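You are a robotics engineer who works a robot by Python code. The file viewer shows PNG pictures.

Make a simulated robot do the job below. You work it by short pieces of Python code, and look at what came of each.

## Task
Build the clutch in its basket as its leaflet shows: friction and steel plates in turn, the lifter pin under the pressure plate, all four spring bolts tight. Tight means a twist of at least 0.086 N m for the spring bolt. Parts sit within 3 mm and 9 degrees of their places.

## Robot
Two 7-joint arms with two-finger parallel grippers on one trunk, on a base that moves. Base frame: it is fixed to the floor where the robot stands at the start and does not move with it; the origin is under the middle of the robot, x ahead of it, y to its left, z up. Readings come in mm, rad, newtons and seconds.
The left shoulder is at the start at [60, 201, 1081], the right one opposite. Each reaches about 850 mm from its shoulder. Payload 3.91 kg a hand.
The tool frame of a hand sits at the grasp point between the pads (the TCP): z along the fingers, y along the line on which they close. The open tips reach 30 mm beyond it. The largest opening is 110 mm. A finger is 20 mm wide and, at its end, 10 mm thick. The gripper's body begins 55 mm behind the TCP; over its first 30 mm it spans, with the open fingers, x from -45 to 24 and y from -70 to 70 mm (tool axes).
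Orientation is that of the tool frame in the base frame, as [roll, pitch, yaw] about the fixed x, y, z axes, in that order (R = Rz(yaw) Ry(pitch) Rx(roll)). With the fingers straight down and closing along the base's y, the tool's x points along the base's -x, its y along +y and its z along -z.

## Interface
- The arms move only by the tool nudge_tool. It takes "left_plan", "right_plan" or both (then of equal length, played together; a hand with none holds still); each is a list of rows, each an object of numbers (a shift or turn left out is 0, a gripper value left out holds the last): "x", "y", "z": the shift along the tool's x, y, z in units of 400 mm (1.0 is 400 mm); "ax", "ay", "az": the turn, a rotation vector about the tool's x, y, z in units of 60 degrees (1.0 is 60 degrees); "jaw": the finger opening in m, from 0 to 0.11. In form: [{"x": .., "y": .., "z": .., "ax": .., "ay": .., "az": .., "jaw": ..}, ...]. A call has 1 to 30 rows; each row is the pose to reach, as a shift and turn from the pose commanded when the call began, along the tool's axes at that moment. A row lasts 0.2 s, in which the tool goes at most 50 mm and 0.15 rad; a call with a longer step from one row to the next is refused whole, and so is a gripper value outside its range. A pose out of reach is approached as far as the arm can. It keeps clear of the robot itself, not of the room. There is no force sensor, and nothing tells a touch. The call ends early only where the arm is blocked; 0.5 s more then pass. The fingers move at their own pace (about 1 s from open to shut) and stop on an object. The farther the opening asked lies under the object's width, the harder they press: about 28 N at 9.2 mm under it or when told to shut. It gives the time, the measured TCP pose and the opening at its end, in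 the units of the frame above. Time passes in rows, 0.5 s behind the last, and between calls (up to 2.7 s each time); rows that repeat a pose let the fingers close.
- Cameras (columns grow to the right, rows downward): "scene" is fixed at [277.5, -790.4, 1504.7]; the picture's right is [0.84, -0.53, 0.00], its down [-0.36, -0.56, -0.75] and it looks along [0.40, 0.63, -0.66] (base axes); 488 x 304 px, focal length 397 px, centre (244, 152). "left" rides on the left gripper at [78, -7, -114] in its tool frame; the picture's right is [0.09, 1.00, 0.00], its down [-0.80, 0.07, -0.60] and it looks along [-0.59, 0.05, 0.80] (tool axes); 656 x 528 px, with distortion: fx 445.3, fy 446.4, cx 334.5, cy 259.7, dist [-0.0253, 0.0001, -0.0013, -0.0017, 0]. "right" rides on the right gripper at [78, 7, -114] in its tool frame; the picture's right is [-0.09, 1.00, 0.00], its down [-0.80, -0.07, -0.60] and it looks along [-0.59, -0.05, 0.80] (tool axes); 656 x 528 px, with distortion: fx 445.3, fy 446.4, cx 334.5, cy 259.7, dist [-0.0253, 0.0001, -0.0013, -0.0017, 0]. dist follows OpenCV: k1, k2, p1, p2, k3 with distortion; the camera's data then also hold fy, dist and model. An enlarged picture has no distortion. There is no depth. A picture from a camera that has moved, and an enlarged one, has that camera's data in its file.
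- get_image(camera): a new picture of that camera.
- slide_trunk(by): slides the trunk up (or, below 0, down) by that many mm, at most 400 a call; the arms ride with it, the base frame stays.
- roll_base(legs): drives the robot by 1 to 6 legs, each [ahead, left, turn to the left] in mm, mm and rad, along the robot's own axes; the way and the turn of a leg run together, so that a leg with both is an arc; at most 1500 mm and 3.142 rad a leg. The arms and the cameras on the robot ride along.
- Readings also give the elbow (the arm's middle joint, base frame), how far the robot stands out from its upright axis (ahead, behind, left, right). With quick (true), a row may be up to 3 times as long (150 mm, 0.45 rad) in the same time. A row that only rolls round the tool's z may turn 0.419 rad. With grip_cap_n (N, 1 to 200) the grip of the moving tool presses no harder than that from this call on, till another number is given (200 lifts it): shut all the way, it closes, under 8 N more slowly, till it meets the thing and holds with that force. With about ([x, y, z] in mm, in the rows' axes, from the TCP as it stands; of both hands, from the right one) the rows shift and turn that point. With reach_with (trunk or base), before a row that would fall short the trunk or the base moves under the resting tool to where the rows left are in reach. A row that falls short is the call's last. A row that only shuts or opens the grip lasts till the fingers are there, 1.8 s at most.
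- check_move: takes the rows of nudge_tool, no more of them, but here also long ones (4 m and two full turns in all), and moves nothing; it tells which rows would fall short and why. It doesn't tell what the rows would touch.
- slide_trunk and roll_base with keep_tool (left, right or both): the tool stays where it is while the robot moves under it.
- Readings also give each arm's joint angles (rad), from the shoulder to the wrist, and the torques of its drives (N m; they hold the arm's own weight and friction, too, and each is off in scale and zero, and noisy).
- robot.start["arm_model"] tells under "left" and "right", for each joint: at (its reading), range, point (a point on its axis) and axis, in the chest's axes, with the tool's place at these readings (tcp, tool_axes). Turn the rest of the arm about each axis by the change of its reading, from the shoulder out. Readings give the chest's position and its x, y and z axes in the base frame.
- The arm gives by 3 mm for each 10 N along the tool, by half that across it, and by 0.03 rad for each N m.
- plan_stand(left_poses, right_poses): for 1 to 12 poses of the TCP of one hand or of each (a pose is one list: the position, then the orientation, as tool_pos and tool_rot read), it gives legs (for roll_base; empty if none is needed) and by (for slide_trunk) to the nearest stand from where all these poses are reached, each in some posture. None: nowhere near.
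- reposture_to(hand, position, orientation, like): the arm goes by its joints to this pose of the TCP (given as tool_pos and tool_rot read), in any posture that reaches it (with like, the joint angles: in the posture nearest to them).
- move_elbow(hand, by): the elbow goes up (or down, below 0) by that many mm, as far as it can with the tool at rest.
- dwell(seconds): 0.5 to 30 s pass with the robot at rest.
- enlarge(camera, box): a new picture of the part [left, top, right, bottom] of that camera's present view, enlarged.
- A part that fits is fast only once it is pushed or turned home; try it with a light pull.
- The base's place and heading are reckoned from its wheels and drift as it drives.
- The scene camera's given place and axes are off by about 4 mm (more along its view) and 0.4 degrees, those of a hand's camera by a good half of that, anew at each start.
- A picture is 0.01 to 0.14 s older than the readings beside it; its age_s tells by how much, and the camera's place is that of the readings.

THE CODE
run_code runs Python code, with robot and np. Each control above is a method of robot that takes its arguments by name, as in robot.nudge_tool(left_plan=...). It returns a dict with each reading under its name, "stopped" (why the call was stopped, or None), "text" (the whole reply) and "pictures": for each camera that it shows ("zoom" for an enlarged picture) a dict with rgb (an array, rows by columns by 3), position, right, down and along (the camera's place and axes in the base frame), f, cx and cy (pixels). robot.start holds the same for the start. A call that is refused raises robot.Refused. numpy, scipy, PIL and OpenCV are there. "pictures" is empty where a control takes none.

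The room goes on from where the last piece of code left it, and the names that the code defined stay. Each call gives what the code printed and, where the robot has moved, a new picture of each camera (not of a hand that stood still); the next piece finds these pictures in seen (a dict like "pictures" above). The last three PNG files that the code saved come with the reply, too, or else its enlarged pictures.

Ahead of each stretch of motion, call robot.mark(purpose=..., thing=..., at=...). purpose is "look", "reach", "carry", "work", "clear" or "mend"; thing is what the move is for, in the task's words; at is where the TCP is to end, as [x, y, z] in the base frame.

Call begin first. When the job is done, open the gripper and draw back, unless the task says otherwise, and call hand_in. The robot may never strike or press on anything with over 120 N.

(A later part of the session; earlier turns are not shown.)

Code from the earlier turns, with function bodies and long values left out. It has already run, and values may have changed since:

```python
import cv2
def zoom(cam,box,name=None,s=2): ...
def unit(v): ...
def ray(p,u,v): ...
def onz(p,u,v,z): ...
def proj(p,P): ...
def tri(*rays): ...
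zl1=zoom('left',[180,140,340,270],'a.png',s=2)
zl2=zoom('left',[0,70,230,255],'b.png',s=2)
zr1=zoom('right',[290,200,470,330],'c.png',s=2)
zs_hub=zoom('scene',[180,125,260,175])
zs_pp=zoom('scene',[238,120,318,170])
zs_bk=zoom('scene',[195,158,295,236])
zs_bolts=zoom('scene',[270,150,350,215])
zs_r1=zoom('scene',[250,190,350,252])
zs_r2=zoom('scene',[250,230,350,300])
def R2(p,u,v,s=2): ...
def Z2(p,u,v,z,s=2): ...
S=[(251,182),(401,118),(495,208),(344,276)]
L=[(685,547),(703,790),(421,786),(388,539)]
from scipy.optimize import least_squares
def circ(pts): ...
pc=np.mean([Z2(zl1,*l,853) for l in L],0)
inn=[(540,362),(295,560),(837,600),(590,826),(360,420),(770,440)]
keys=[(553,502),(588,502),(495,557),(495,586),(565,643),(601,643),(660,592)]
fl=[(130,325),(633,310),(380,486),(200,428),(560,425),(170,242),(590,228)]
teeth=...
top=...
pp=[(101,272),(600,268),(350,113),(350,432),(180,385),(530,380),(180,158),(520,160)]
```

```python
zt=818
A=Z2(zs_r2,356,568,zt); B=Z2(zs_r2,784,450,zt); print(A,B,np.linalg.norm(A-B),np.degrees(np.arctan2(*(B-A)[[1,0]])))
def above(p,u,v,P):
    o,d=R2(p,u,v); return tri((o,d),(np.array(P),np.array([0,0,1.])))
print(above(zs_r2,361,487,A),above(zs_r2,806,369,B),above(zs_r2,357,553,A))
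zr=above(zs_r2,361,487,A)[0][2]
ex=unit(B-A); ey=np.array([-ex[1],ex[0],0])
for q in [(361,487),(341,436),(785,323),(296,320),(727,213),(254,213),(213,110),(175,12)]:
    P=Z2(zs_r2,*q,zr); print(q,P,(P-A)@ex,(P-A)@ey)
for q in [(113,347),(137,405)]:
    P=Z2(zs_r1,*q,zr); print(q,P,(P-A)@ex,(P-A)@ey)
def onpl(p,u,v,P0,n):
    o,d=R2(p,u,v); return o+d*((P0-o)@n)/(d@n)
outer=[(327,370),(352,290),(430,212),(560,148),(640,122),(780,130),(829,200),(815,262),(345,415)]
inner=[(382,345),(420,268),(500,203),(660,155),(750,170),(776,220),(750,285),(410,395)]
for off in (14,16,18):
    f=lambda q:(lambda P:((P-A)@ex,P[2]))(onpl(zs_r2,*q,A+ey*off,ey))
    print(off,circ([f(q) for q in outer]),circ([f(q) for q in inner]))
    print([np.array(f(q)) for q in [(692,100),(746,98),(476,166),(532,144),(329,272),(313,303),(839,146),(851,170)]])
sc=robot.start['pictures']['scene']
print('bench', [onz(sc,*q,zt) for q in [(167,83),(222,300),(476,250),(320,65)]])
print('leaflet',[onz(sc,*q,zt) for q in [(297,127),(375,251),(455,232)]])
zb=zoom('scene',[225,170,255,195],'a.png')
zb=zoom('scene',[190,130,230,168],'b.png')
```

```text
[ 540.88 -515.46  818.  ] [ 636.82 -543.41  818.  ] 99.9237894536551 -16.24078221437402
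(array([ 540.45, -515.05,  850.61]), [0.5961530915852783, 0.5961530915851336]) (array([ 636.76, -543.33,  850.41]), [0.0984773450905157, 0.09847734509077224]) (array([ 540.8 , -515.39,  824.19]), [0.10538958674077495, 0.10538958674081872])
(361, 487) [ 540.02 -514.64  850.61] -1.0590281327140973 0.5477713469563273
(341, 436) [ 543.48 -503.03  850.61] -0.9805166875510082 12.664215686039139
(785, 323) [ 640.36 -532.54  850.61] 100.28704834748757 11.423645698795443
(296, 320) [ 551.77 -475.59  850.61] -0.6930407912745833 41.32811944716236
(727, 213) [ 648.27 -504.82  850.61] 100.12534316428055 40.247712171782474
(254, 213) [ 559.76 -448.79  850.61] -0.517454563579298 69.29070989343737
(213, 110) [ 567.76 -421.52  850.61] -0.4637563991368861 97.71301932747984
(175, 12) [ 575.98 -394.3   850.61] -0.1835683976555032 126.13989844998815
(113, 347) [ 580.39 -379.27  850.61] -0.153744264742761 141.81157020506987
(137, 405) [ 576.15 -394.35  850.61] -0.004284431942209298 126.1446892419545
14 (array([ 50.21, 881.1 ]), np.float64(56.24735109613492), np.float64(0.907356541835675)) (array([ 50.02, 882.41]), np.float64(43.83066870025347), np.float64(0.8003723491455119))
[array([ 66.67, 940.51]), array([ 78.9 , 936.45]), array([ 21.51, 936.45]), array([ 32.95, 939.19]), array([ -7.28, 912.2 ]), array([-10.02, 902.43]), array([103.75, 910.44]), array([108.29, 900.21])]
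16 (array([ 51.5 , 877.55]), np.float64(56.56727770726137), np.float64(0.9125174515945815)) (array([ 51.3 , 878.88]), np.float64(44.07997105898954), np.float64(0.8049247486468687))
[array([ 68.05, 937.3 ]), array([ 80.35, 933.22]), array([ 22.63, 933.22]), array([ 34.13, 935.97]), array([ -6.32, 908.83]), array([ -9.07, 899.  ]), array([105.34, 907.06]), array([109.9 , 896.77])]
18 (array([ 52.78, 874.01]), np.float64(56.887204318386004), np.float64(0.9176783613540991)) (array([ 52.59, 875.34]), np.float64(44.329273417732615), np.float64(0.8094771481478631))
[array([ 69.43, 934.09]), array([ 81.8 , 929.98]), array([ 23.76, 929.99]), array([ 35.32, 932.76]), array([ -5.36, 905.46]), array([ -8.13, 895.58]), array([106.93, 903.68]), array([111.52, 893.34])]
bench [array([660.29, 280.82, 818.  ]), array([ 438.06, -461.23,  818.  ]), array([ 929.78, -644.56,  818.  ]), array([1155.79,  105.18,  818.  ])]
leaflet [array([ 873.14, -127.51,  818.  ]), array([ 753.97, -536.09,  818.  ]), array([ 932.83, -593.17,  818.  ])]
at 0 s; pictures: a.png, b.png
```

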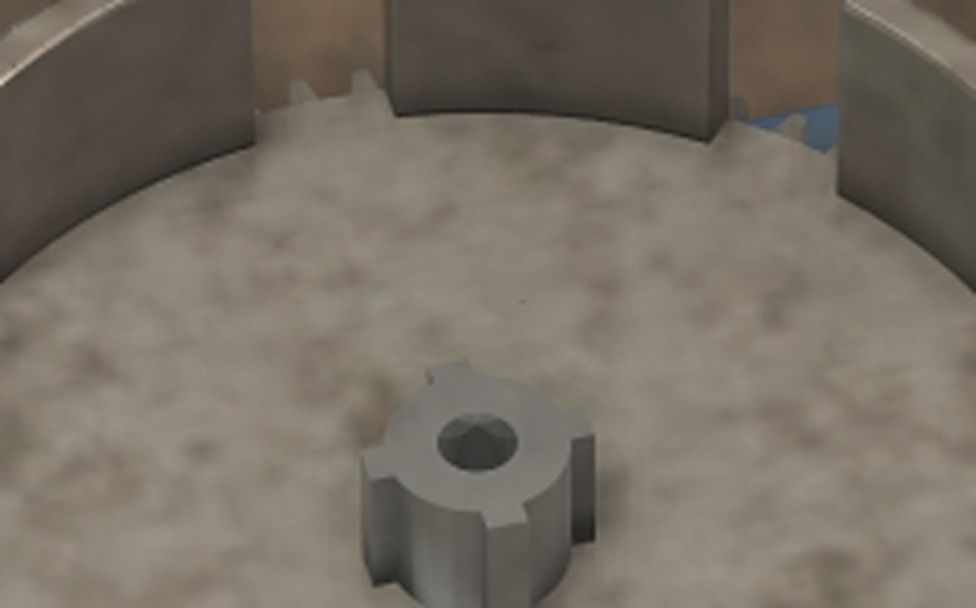

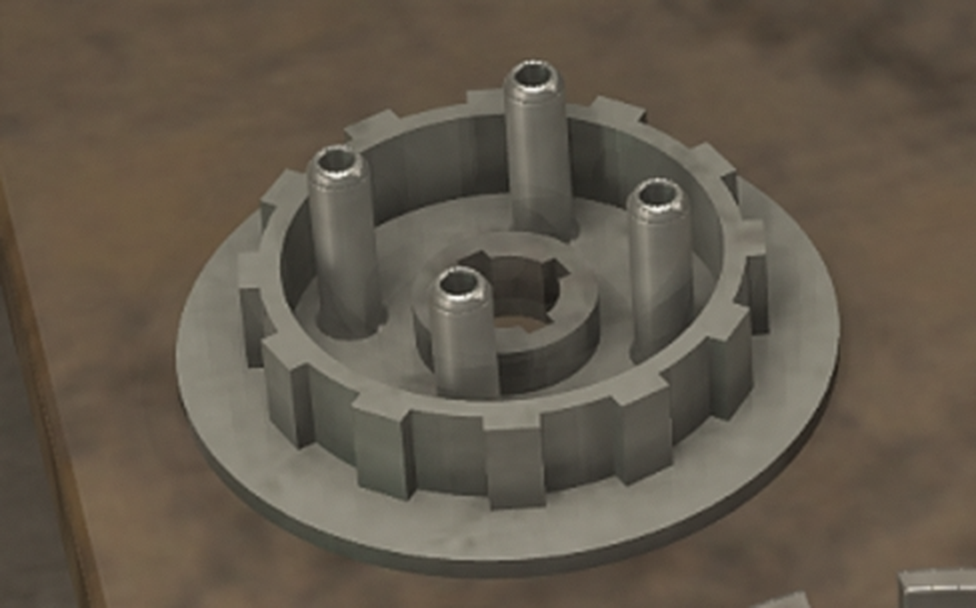

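```python
import time, os
print(os.cpu_count())
zb1=zoom('scene',[206,162,274,204],'a.png',s=3)
zb2=zoom('scene',[206,188,274,230],'b.png',s=3)
```

```text
2
at 0 s; pictures: a.png, b.png
```

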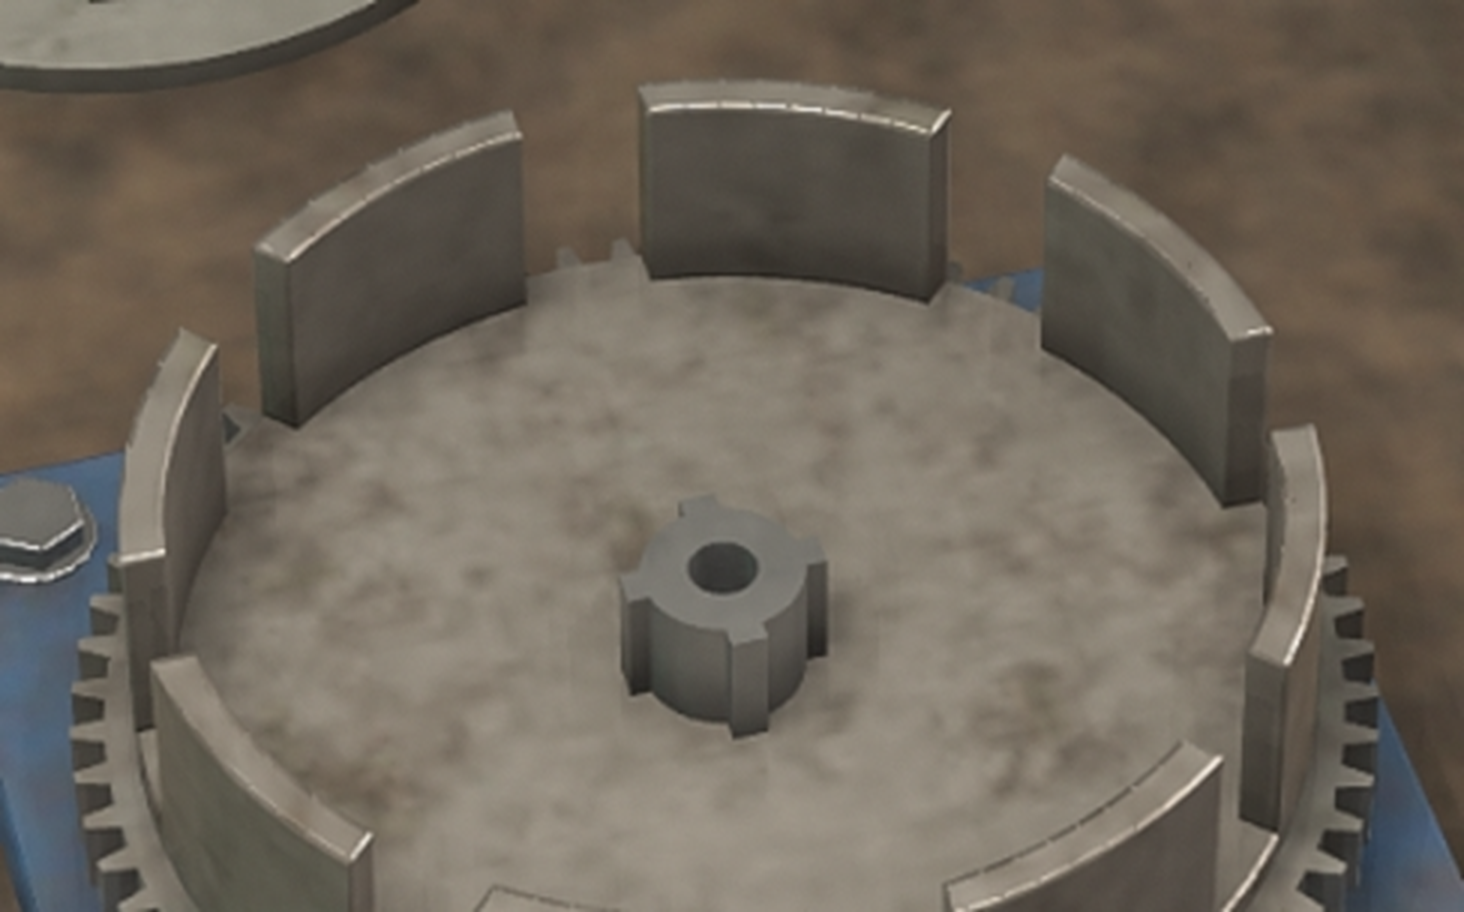

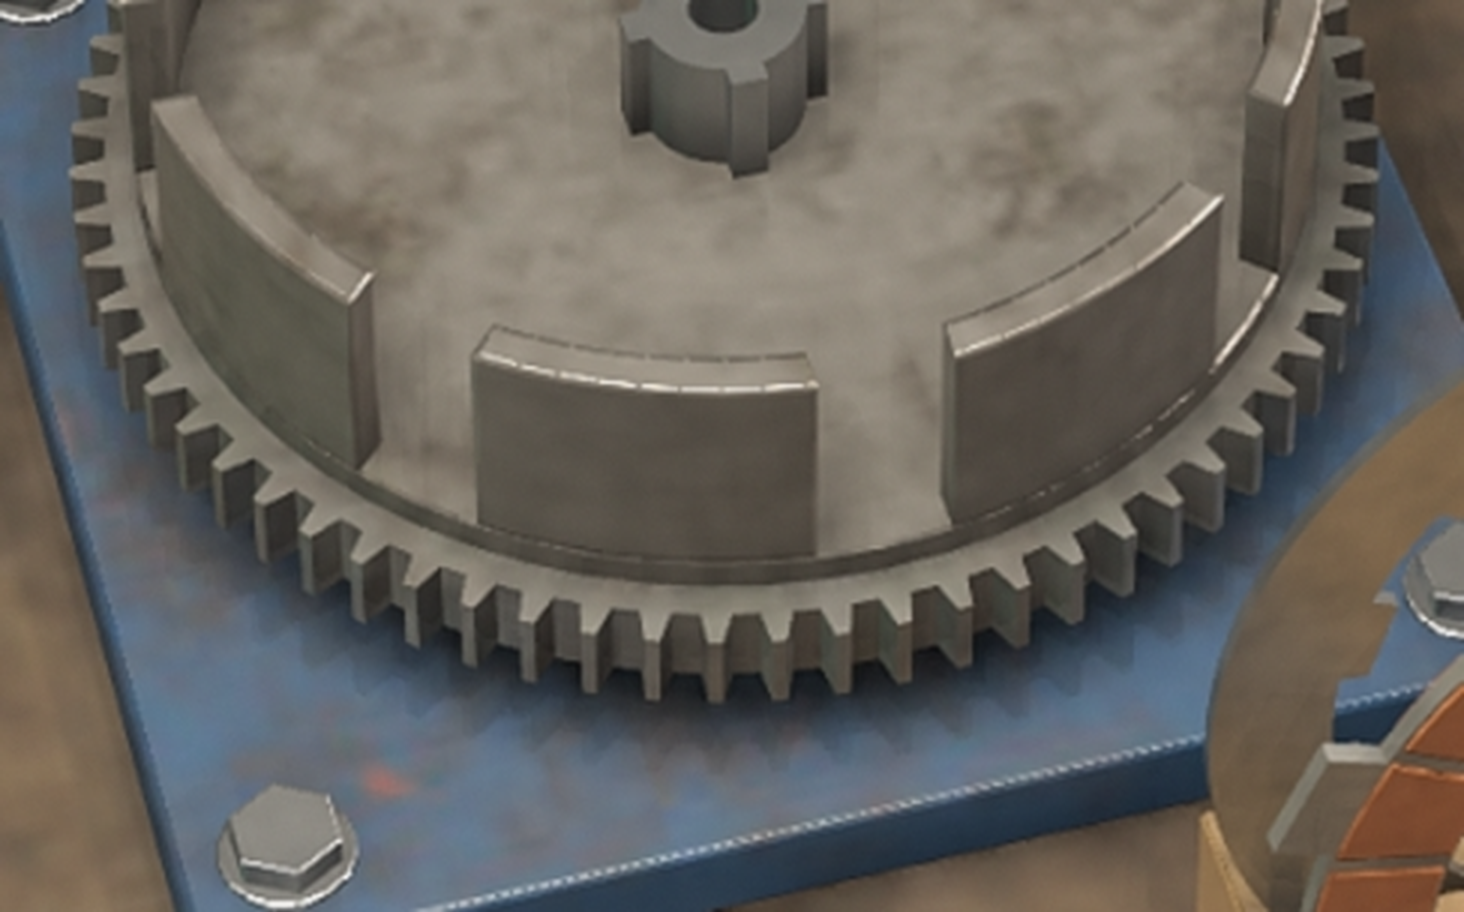

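```python
def px(u,v,s): return np.array([(u+.5)/s-.5,(v+.5)/s-.5])
# finger k (0=A, going clockwise seen from above), side +1 = ccw end, -1 = cw end ; r 'i'/'o'; z 't'/'b'
obs=[(zb1,0,1,'o','t',641,88),(zb1,0,1,'i','t',648,112),(zb1,0,-1,'i','t',933,134),(zb1,0,-1,'o','t',951,111),(zb1,0,1,'i','b',651,279),(zb1,0,-1,'i','b',929,302),
(zb1,1,1,'o','t',1064,154),(zb1,1,1,'i','t',1046,182),(zb1,1,-1,'i','t',1232,341),(zb1,1,-1,'o','t',1273,333),(zb1,1,1,'i','b',1041,347),(zb1,1,-1,'i','b',1224,506),
(zb1,2,1,'i','t',1272,432),(zb1,2,1,'o','t',1313,426),(zb1,2,-1,'i','t',1250,655),(zb1,2,-1,'o','t',1287,668),(zb1,2,-1,'i','b',1240,817),
(zb2,3,1,'i','t',1186,182),(zb2,3,1,'o','t',1224,198),(zb2,3,-1,'i','t',944,324),(zb2,3,-1,'o','t',957,357),(zb2,3,-1,'o','b',952,523),
(zb2,4,1,'i','t',808,353),(zb2,4,1,'o','t',818,387),(zb2,4,-1,'i','t',494,325),(zb2,4,-1,'o','t',473,357),(zb2,4,-1,'o','b',478,525),(zb2,4,1,'o','b',815,556),
(zb2,5,1,'i','t',375,273),(zb2,5,1,'o','t',350,304),(zb2,5,-1,'i','t',197,95),(zb2,5,-1,'o','t',153,104),(zb2,5,1,'o','b',357,470),(zb2,5,1,'i','b',381,440),
(zb1,6,1,'o','t',120,561),(zb1,6,1,'i','t',164,555),(zb1,6,-1,'o','t',183,329),(zb1,6,-1,'i','t',218,347),(zb1,6,-1,'i','b',227,512),
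(zb1,7,1,'o','t',254,246),(zb1,7,1,'i','t',288,262),(zb1,7,-1,'o','t',512,111),(zb1,7,-1,'i','t',521,138),(zb1,7,1,'i','b',297,427),(zb1,7,-1,'i','b',526,302)]
def res(x,ztop=872):
    cx,cy,th,ri,ro,hi,ho,h=x; out=[]
    for p,k,sd,r,z,u,v in obs:
        a=np.radians(th-45*k+sd*(hi if r=='i' else ho)); rr=ri if r=='i' else ro
        out+=list(proj(p,[cx+rr*np.cos(a),cy+rr*np.sin(a),ztop-(0 if z=='t' else h)])[0]-px(u,v,3))
    return np.array(out)
s=least_squares(res,[590,-277,50,57,62,15,15,25]); print(s.x,np.abs(s.fun).max(),s.fun.std())
cx,cy,th,ri,ro,hi,ho,h=s.x
print('slot',2*ri*np.sin(np.radians(22.5-hi)),2*ro*np.sin(np.radians(22.5-ho)))
C=np.array([cx,cy,0])
P,e=tri(R2(zb1,722,567,3),(C,np.array([0,0,1.]))); print(P,e)
for q in [(730,643),(766,638),(620,575),(628,602),(678,503),(713,496),(818,536),(827,560),(688,567),(757,567),(651,598),(727,629)]:
    Q=Z2(zb1,*q,P[2],3)-P; print(q,np.hypot(*Q[:2]),np.degrees(np.arctan2(Q[1],Q[0])))
print(tri(R2(zb1,732,739,3),(Z2(zb1,730,643,P[2],3),np.array([0,0,1.]))))
# hub dims
Ph=np.array([616.4,-90.4,0])
for q in teeth[:0]: pass
for q in [(505,313),(577,314),(679,343),(743,377),(822,446),(858,499),(888,584),(890,642),(507,336),(579,337),(865,583),(862,641)]:
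    Q=Z2(zl1,*q,837.2)-Ph; print(q,np.hypot(*Q[:2]),np.degrees(np.arctan2(Q[1],Q[0])))
for q in keys+[(556,516),(590,517),(568,628),(602,627)]:
    Q=Z2(zl1,*q,829.2)-Ph; print(q,np.hypot(*Q[:2]),np.degrees(np.arctan2(Q[1],Q[0])))
```

```text
[ 592.25 -274.91   50.78   57.03   61.36   15.49   15.93   25.01] 1.407693033994704 0.5327294206885534
slot 13.924126842881154 14.044915734650885
[ 592.16 -274.86  861.27] [0.10766105211993994, 0.10766105211992268]
(730, 643) 10.616466844813061 -118.02785246193095
(766, 638) 10.856820743319387 -98.05052144776403
(620, 575) 10.64307871805778 153.73009175329824
(628, 602) 10.865657032167404 174.46839039242786
(678, 503) 10.229904320552931 85.3085642123078
(713, 496) 10.124700986222825 64.05290669513435
(818, 536) 10.703254209731673 -8.23399829484107
(827, 560) 10.742153152053941 -27.08826608699935
(688, 567) 3.606098245909242 147.6907609751764
(757, 567) 3.493701388770675 -32.36687563888886
(651, 598) 8.536440666199592 178.23864435276525
(727, 629) 8.664092228186167 -119.18591920308906
(array([ 587.22, -284.25,  846.74]), [0.05233485683007483, 0.05233485683018912])
(505, 313) 41.90819757300367 -170.70645865515658
(577, 314) 42.04786045857122 177.12596057226997
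(679, 343) 41.77458313453535 159.45833867813968
(743, 377) 41.75218528308238 147.21966388560293
(822, 446) 41.85684466818838 128.82190655523698
(858, 499) 41.88037871743088 116.98480516587335
(888, 584) 42.026316122477134 99.28597841499602
(890, 642) 42.01413024041356 87.27582692039209
(507, 336) 38.797668910116364 -170.15355360575472
(579, 337) 38.93178096166838 176.64508152541535
(865, 583) 39.064033013914326 99.83420738506328
(862, 641) 38.353601125736034 86.76736736000055
(553, 502) 11.022704407842456 -164.25655041854256
(588, 502) 11.116452553433138 171.90701721689865
(495, 557) 10.98111537617284 -98.70113644892041
(495, 586) 11.368291161388004 -75.84677030024832
(565, 643) 11.021378675023254 -10.470709138342682
(601, 643) 10.79124221566461 15.089527387319892
(660, 592) 10.934566058888853 80.50447409171824
(556, 516) 8.954606784450892 -162.72585264840868
(590, 517) 8.964538222007652 168.58131442216896
(568, 628) 8.591120256587933 -10.32998690560089
(602, 627) 8.449792661088678 20.75635035852329
at 0 s; pictures: none, as the robot has not moved
```

```python
from scipy.spatial.transform import Rotation as Rot
AM=robot.start['arm_model']
def fk(side,q,full=False):
    m=AM[side]; R=np.eye(3); t=np.zeros(3); pts=[];axs=[]
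    for i in range(7):
        a=unit(m['axis'][i]); p=np.array(m['point'][i])
        pts.append(R@p+t); axs.append(R@a)
        Ri=Rot.from_rotvec(a*(q[i]-m['at'][i])).as_matrix()
        t=R@(p-Ri@p)+t; R=R@Ri
    P=R@np.array(m['tcp'])+t; Rt=R@np.array(m['tool_axes']).T
    return (P,Rt,np.array(pts),np.array(axs)) if full else (P,Rt)
def ik(side,P,R,q0,w=0.02):
    lo,hi=np.array(AM[side]['range']).T
    def f(q):
        p,r=fk(side,q); return np.r_[(p-P)/100,Rot.from_matrix(r@R.T).as_rotvec(),w*(q-q0)]
    s=least_squares(f,np.clip(q0,lo+.051,hi-.051),bounds=(lo+.05,hi-.05)); return s.x,np.linalg.norm(s.fun[:3])*100,np.linalg.norm(s.fun[3:6])
def Rz(d): return Rot.from_euler('z',d,degrees=True).as_matrix()
def Rx(d): return Rot.from_euler('x',d,degrees=True).as_matrix()
def Ry(d): return Rot.from_euler('y',d,degrees=True).as_matrix()
DOWN=np.diag([-1.,1,-1])
def down(yaw): return Rz(yaw)@DOWN
BY=-16.7
EX=Rz(BY)[:,0];EY=Rz(BY)[:,1];EZ=np.array([0,0,1.])
def Bf(X,Y,z): return X*EX+Y*EY+z*EZ
def toB(P): return Rz(BY).T@np.array(P,float)
for q in [(323,83),(367,172),(432,277),(508,381),(536,515)]:
    print(toB(Z2(zs_bolts,*q,862)))
print([toB(Z2(zs_bolts,*q,826)) for q in [(230,121),(369,92)]])
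for base in [(170,-100),(180,-110),(190,-120)]:
    print(base)
    ch=np.array([base[0],base[1],1081.5])
    qr=np.array(AM['right']['at']); ql=np.array(AM['left']['at'])
    for nm,side,P,R in [('bk','right',(646,-43,905),DOWN),('F1','right',(716,-385,931),Rx(90)@DOWN),('S5','right',(716,-240,926),Rx(90)@DOWN),('bolt','right',(785,-50,885),DOWN),('bk','right',(646,-93,940),DOWN),('aside','right',(617,110,846),DOWN),
                     ('hub','left',(617,91,855),Rz(20)@DOWN),('bk','left',(646,-93,885),DOWN),('pp','left',(768,84,855),DOWN),('pin','left',(785,-10,880),DOWN)]:
        q,e1,e2=ik(side,np.array(P)-ch,R,qr if side=='right' else ql,0.005)
        print(nm,side,q,round(e1,1),round(e2,3),fk(side,q,True)[2][3]+ch)
a=zoom('scene',[40,70,150,210],'a.png')
a=zoom('scene',[70,0,160,80],'b.png')
```

```text
[792.67 -35.35 862.  ]
[791.52 -69.06 862.  ]
[ 793.29 -107.51  862.  ]
[ 797.58 -144.16  862.  ]
[ 787.48 -184.14  862.  ]
[array([780.17,  -6.77, 826.  ]), array([820.12,  -6.09, 826.  ])]
(170, -100)
bk right [-0.65  1.03 -0.16  1.43 -0.2   0.89  0.69] 0.0 0.0 [ 459.01 -197.15 1306.46]
F1 right [ 0.73  1.24  0.35  0.89  0.68  1.74 -0.63] 0.0 0.0 [ 467.34 -537.8  1112.07]
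S5 right [ 0.58  1.21  0.38  1.23  0.76  1.38 -0.75] 0.0 0.0 [ 492.77 -504.28 1135.75]
bolt right [-0.45  1.37 -0.13  0.7  -0.2   1.22  0.49] 0.0 0.0 [ 526.68 -189.37 1195.73]
bk right [-0.59  0.88 -0.17  1.52 -0.22  0.92  0.62] 0.0 0.0 [ 444.49 -237.65 1334.2 ]
aside right [-0.83  1.39 -0.12  1.03 -0.15  0.98  0.89] 0.0 0.0 [ 453.1   -91.58 1223.71]
hub left [-0.2   0.78 -0.25  1.86 -0.33  0.56  0.66] 0.0 0.0 [ 459.99  140.59 1325.  ]
bk left [-0.49  0.96 -0.1   1.57 -0.34  0.8   0.68] 0.0 0.0 [ 473.17   47.54 1308.44]
pp left [-0.06  1.06 -0.08  1.18 -0.35  0.94  0.23] 0.0 0.0 [ 522.54  141.9  1243.67]
pin left [-0.22  1.15 -0.07  1.02 -0.32  1.07  0.36] 0.0 0.0 [ 529.07   85.83 1235.52]
(180, -110)
bk right [-0.67  1.03 -0.16  1.44 -0.2   0.88  0.72] 0.0 0.0 [ 464.23 -200.93 1308.35]
F1 right [ 0.73  1.21  0.33  0.98  0.69  1.7  -0.67] 0.0 0.0 [ 474.03 -549.35 1123.72]
S5 right [ 0.58  1.19  0.38  1.29  0.78  1.35 -0.79] 0.0 0.0 [ 501.37 -514.5  1141.5 ]
bolt right [-0.47  1.35 -0.13  0.74 -0.2   1.2   0.52] 0.0 0.0 [ 532.36 -194.69 1202.12]
bk right [-0.62  0.88 -0.17  1.54 -0.22  0.91  0.65] 0.0 0.0 [ 450.06 -242.17 1336.52]
aside right [-0.85  1.4  -0.12  1.02 -0.14  0.99  0.91] 0.0 0.0 [ 457.44  -95.38 1223.3 ]
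hub left [-0.19  0.75 -0.26  1.9  -0.34  0.53  0.64] 0.0 0.0 [ 465.02  136.74 1328.6 ]
bk left [-0.48  0.93 -0.1   1.62 -0.34  0.77  0.68] 0.0 0.0 [ 478.42   43.76 1314.84]
pp left [-0.05  1.03 -0.09  1.24 -0.35  0.91  0.23] 0.0 0.0 [ 527.4   139.1  1250.83]
pin left [-0.21  1.11 -0.08  1.09 -0.32  1.03  0.36] 0.0 0.0 [ 534.22   83.67 1245.24]
(190, -120)
bk right [-0.7   1.03 -0.16  1.46 -0.19  0.87  0.74] 0.0 0.0 [ 469.37 -204.64 1310.  ]
F1 right [ 0.73  1.17  0.31  1.06  0.71  1.67 -0.71] 0.0 0.0 [ 481.16 -560.1  1134.21]
S5 right [ 0.57  1.18  0.37  1.35  0.8   1.31 -0.82] 0.0 0.0 [ 510.19 -524.46 1146.61]
bolt right [-0.49  1.34 -0.13  0.78 -0.2   1.18  0.55] 0.0 0.0 [ 537.99 -199.82 1207.79]
bk right [-0.65  0.88 -0.17  1.56 -0.22  0.9   0.68] 0.0 0.0 [ 455.59 -246.57 1338.61]
aside right [-0.88  1.4  -0.12  1.02 -0.14  0.99  0.93] 0.0 0.0 [ 461.71  -99.23 1222.56]
hub left [-0.17  0.73 -0.27  1.94 -0.35  0.51  0.63] 0.0 0.0 [ 469.97  132.92 1331.96]
bk left [-0.48  0.9  -0.11  1.68 -0.35  0.74  0.69] 0.0 0.0 [ 483.58   39.88 1320.87]
pp left [-0.03  1.   -0.09  1.29 -0.36  0.89  0.22] 0.0 0.0 [ 532.16  136.12 1257.48]
pin left [-0.2   1.07 -0.08  1.16 -0.33  1.    0.36] 0.0 0.0 [ 539.24   81.25 1254.15]
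at 0 s; pictures: a.png, b.png
```

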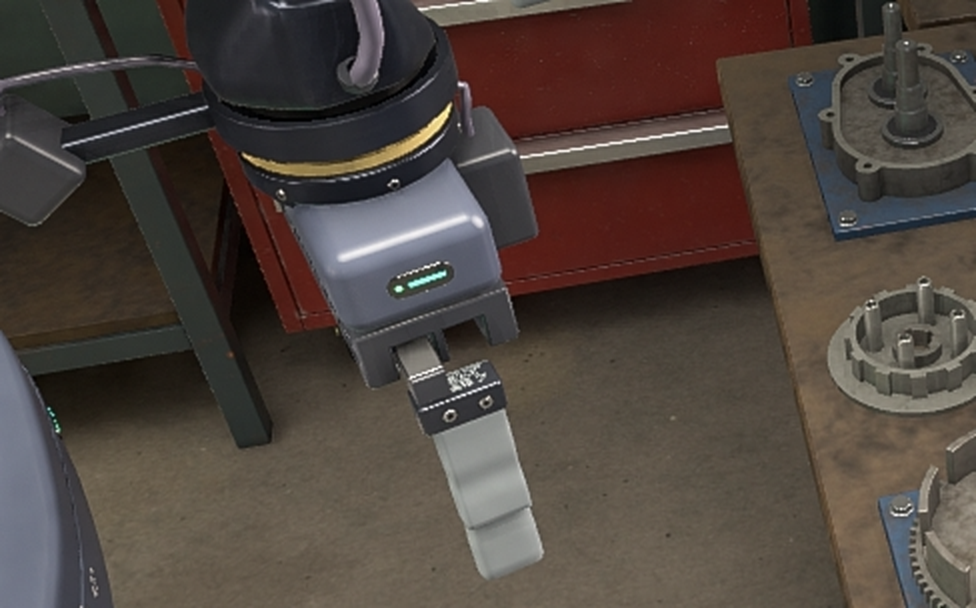

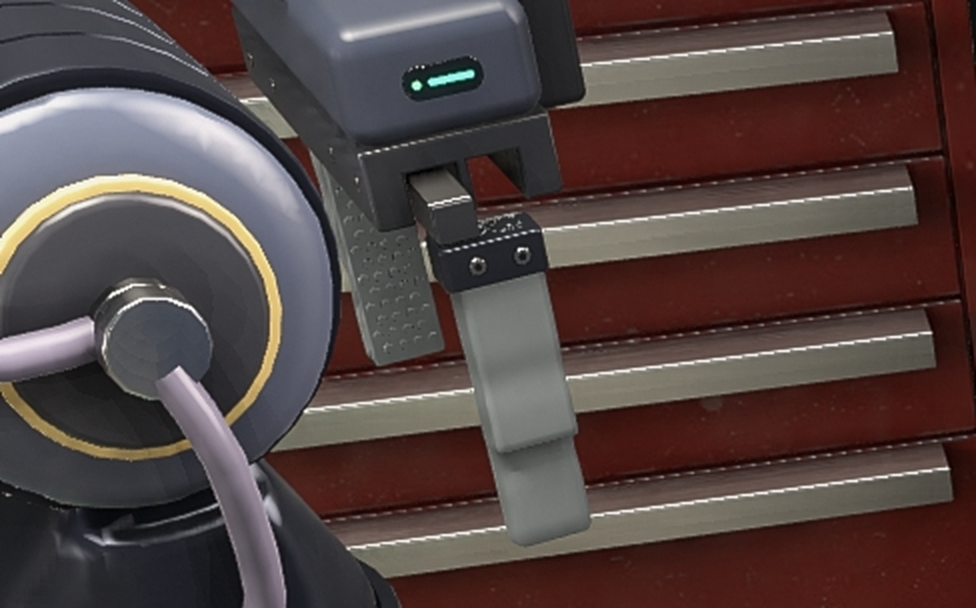

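```python
ST=dict(robot.start)
def upd(r):
    global ST
    if 'right_tool_pos' in r: ST=dict(r)
    if r.get('stopped'): print('STOPPED',r['stopped'])
    return r
def pose(side): return np.array(ST[side+'_tool_pos'],float),Rot.from_euler('xyz',ST[side+'_tool_rot']).as_matrix()
robot.mark(purpose='reach',thing='clutch hub',at=[600,-290,1132])
r=upd(robot.roll_base(legs=[[168,-131,-0.291]]))
print(r['text'])
```

```text
time_s: 2.0
left_tool_pos: [562.3, -293.9, 1131.8]
left_tool_rot: [3.139, -0.002, 2.85]
left_grip_width: 110.1
left_joint angles: [-0.672, 0.595, -0.042, 1.34, -0.258, 1.426, 0.7]
left_joint torques: [-3.35, -9.4, 2.07, -5.1, 0.0, 0.09, -0.01]
left_elbow: [391.8, -36.5, 1385.0]
right_tool_pos: [367.0, -537.7, 1096.6]
right_tool_rot: [3.14, -0.003, 2.85]
right_grip_width: 110.0
right_joint angles: [-0.264, -0.096, -0.309, 1.967, -0.396, 1.274, 0.073]
right_joint torques: [-1.59, -3.54, 2.49, -5.7, 0.05, 0.11, 0.03]
right_elbow: [75.2, -473.5, 1392.9]
trunk travel left (down, up): [-525.0, 65.0]
robot x, y, heading: [142.0, -156.0, -0.295]
stands out: [499.0, 287.0, 297.0, 389.0]
chest position: [141.9, -154.5, 1080.7]
chest axes: [[0.9578, -0.2876, -0.0017], [0.2876, 0.9578, 0.001], [0.0013, -0.0015, 1.0]]
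at 2 s; pictures: scene, right, left
```

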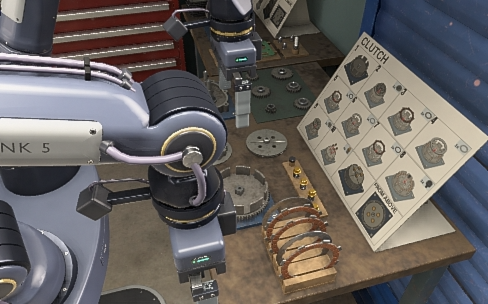

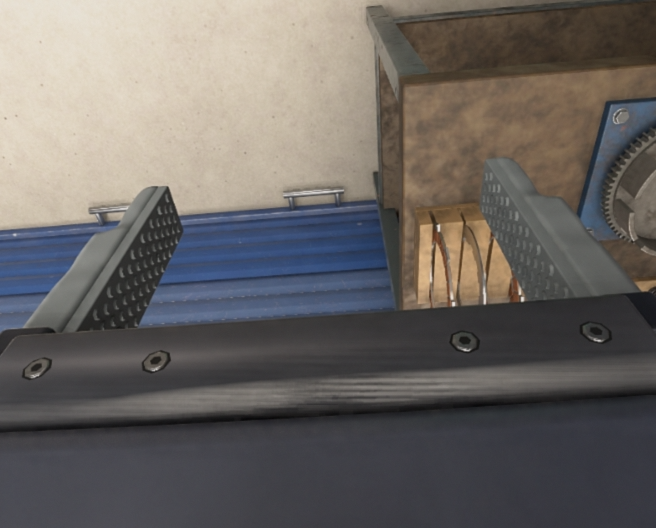

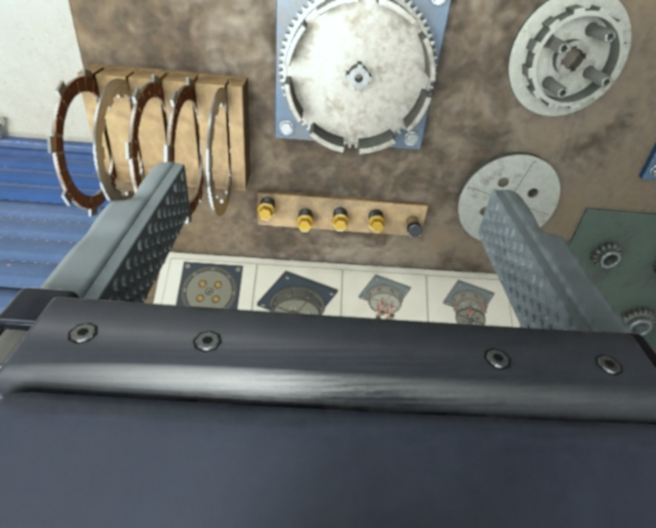

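```python
V1={}
V1['pose']=pose('left'); V1['poseR']=pose('right')
V1['rack']=zoom('left',[40,55,260,230],'a.png')
V1['bk']=zoom('left',[260,0,460,160],'b.png')
V1['hub']=zoom('left',[495,0,645,120],'c.png')
V1['pp']=zoom('left',[440,140,580,252])
V1['bolts']=zoom('left',[250,150,440,300])
V1['full']=seen['left']; V1['fullR']=seen['right']
V1['rackR']=zoom('right',[400,190,560,318])
V1['bkR']=zoom('right',[500,90,656,260])
```

```text
at 2 s; pictures: a.png, b.png, c.png
```

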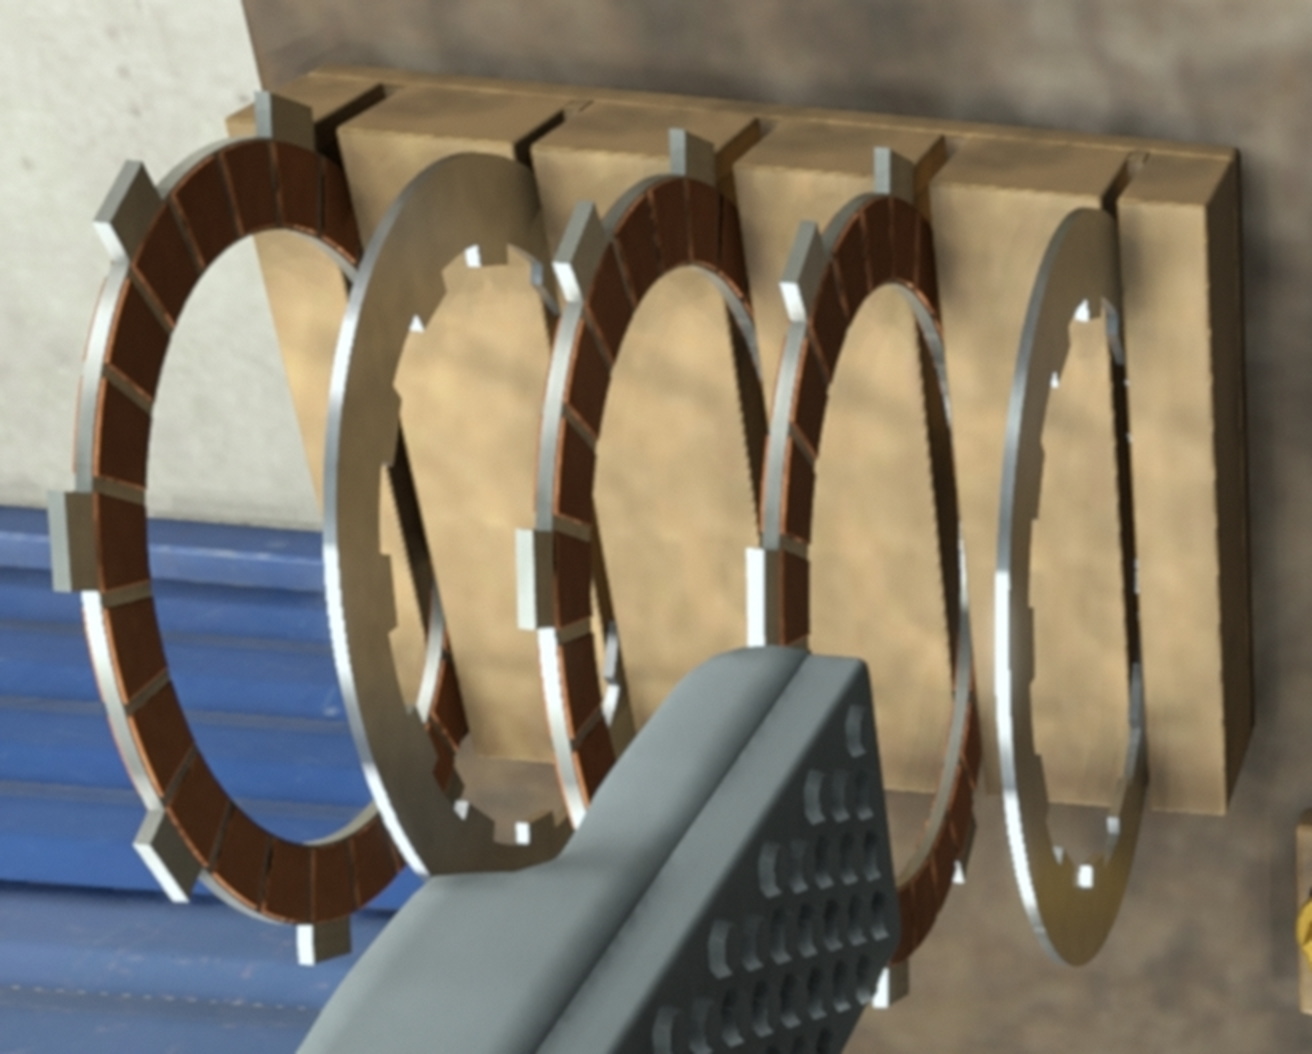

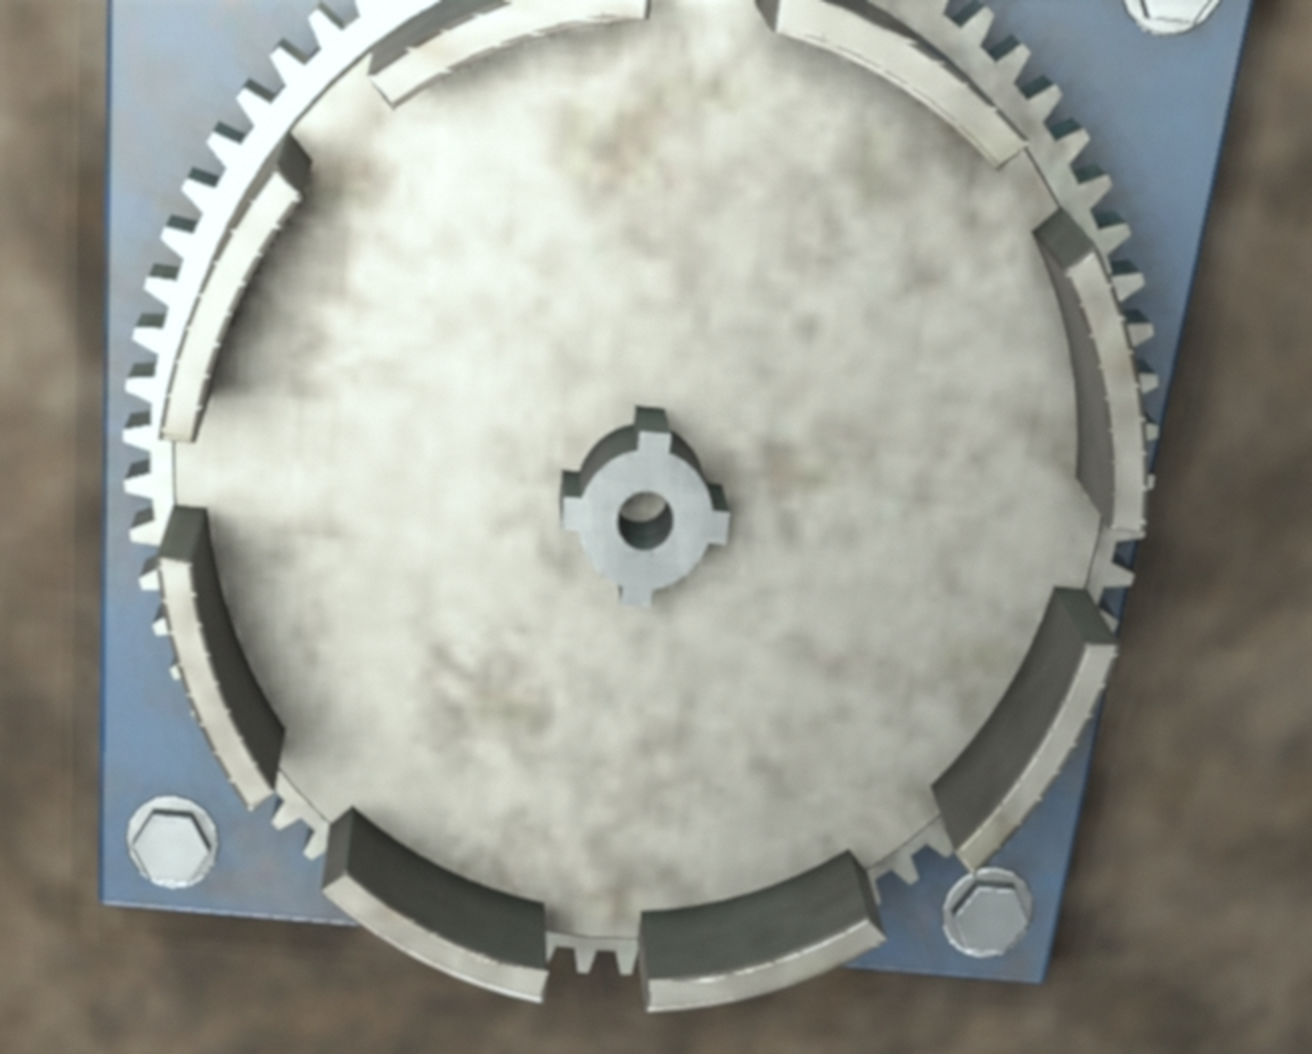

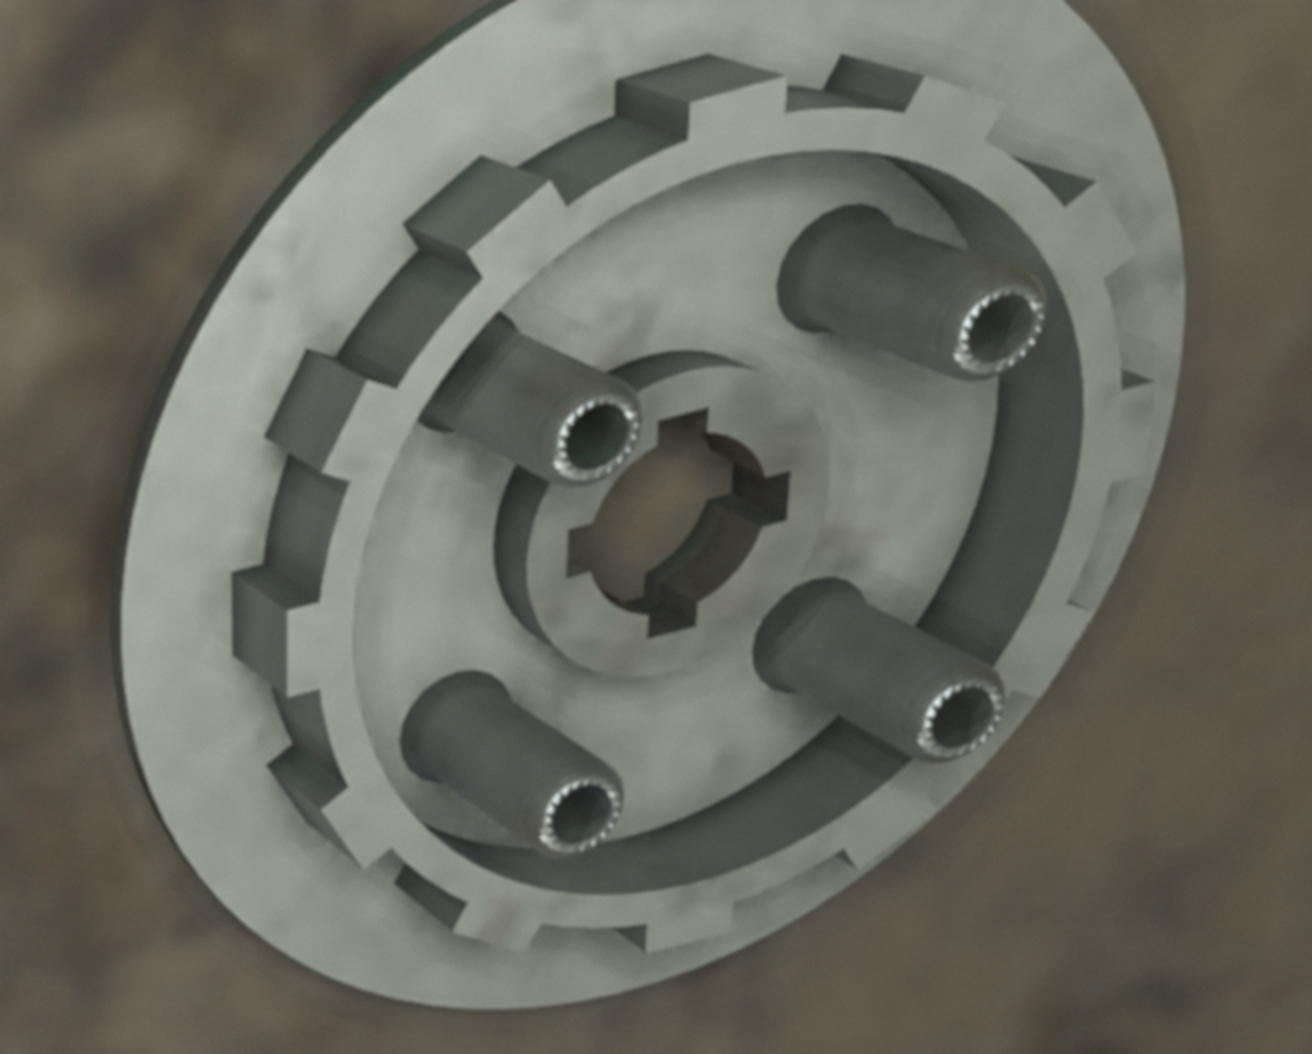

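```python
V1['bolts2']=zoom('left',[330,175,435,260],'a.png')
V1['bolts1']=zoom('left',[250,170,355,255],'b.png')
V1['rackR']=zoom('right',[400,190,560,318],'c.png')
```

```text
at 2 s; pictures: a.png, b.png, c.png
```

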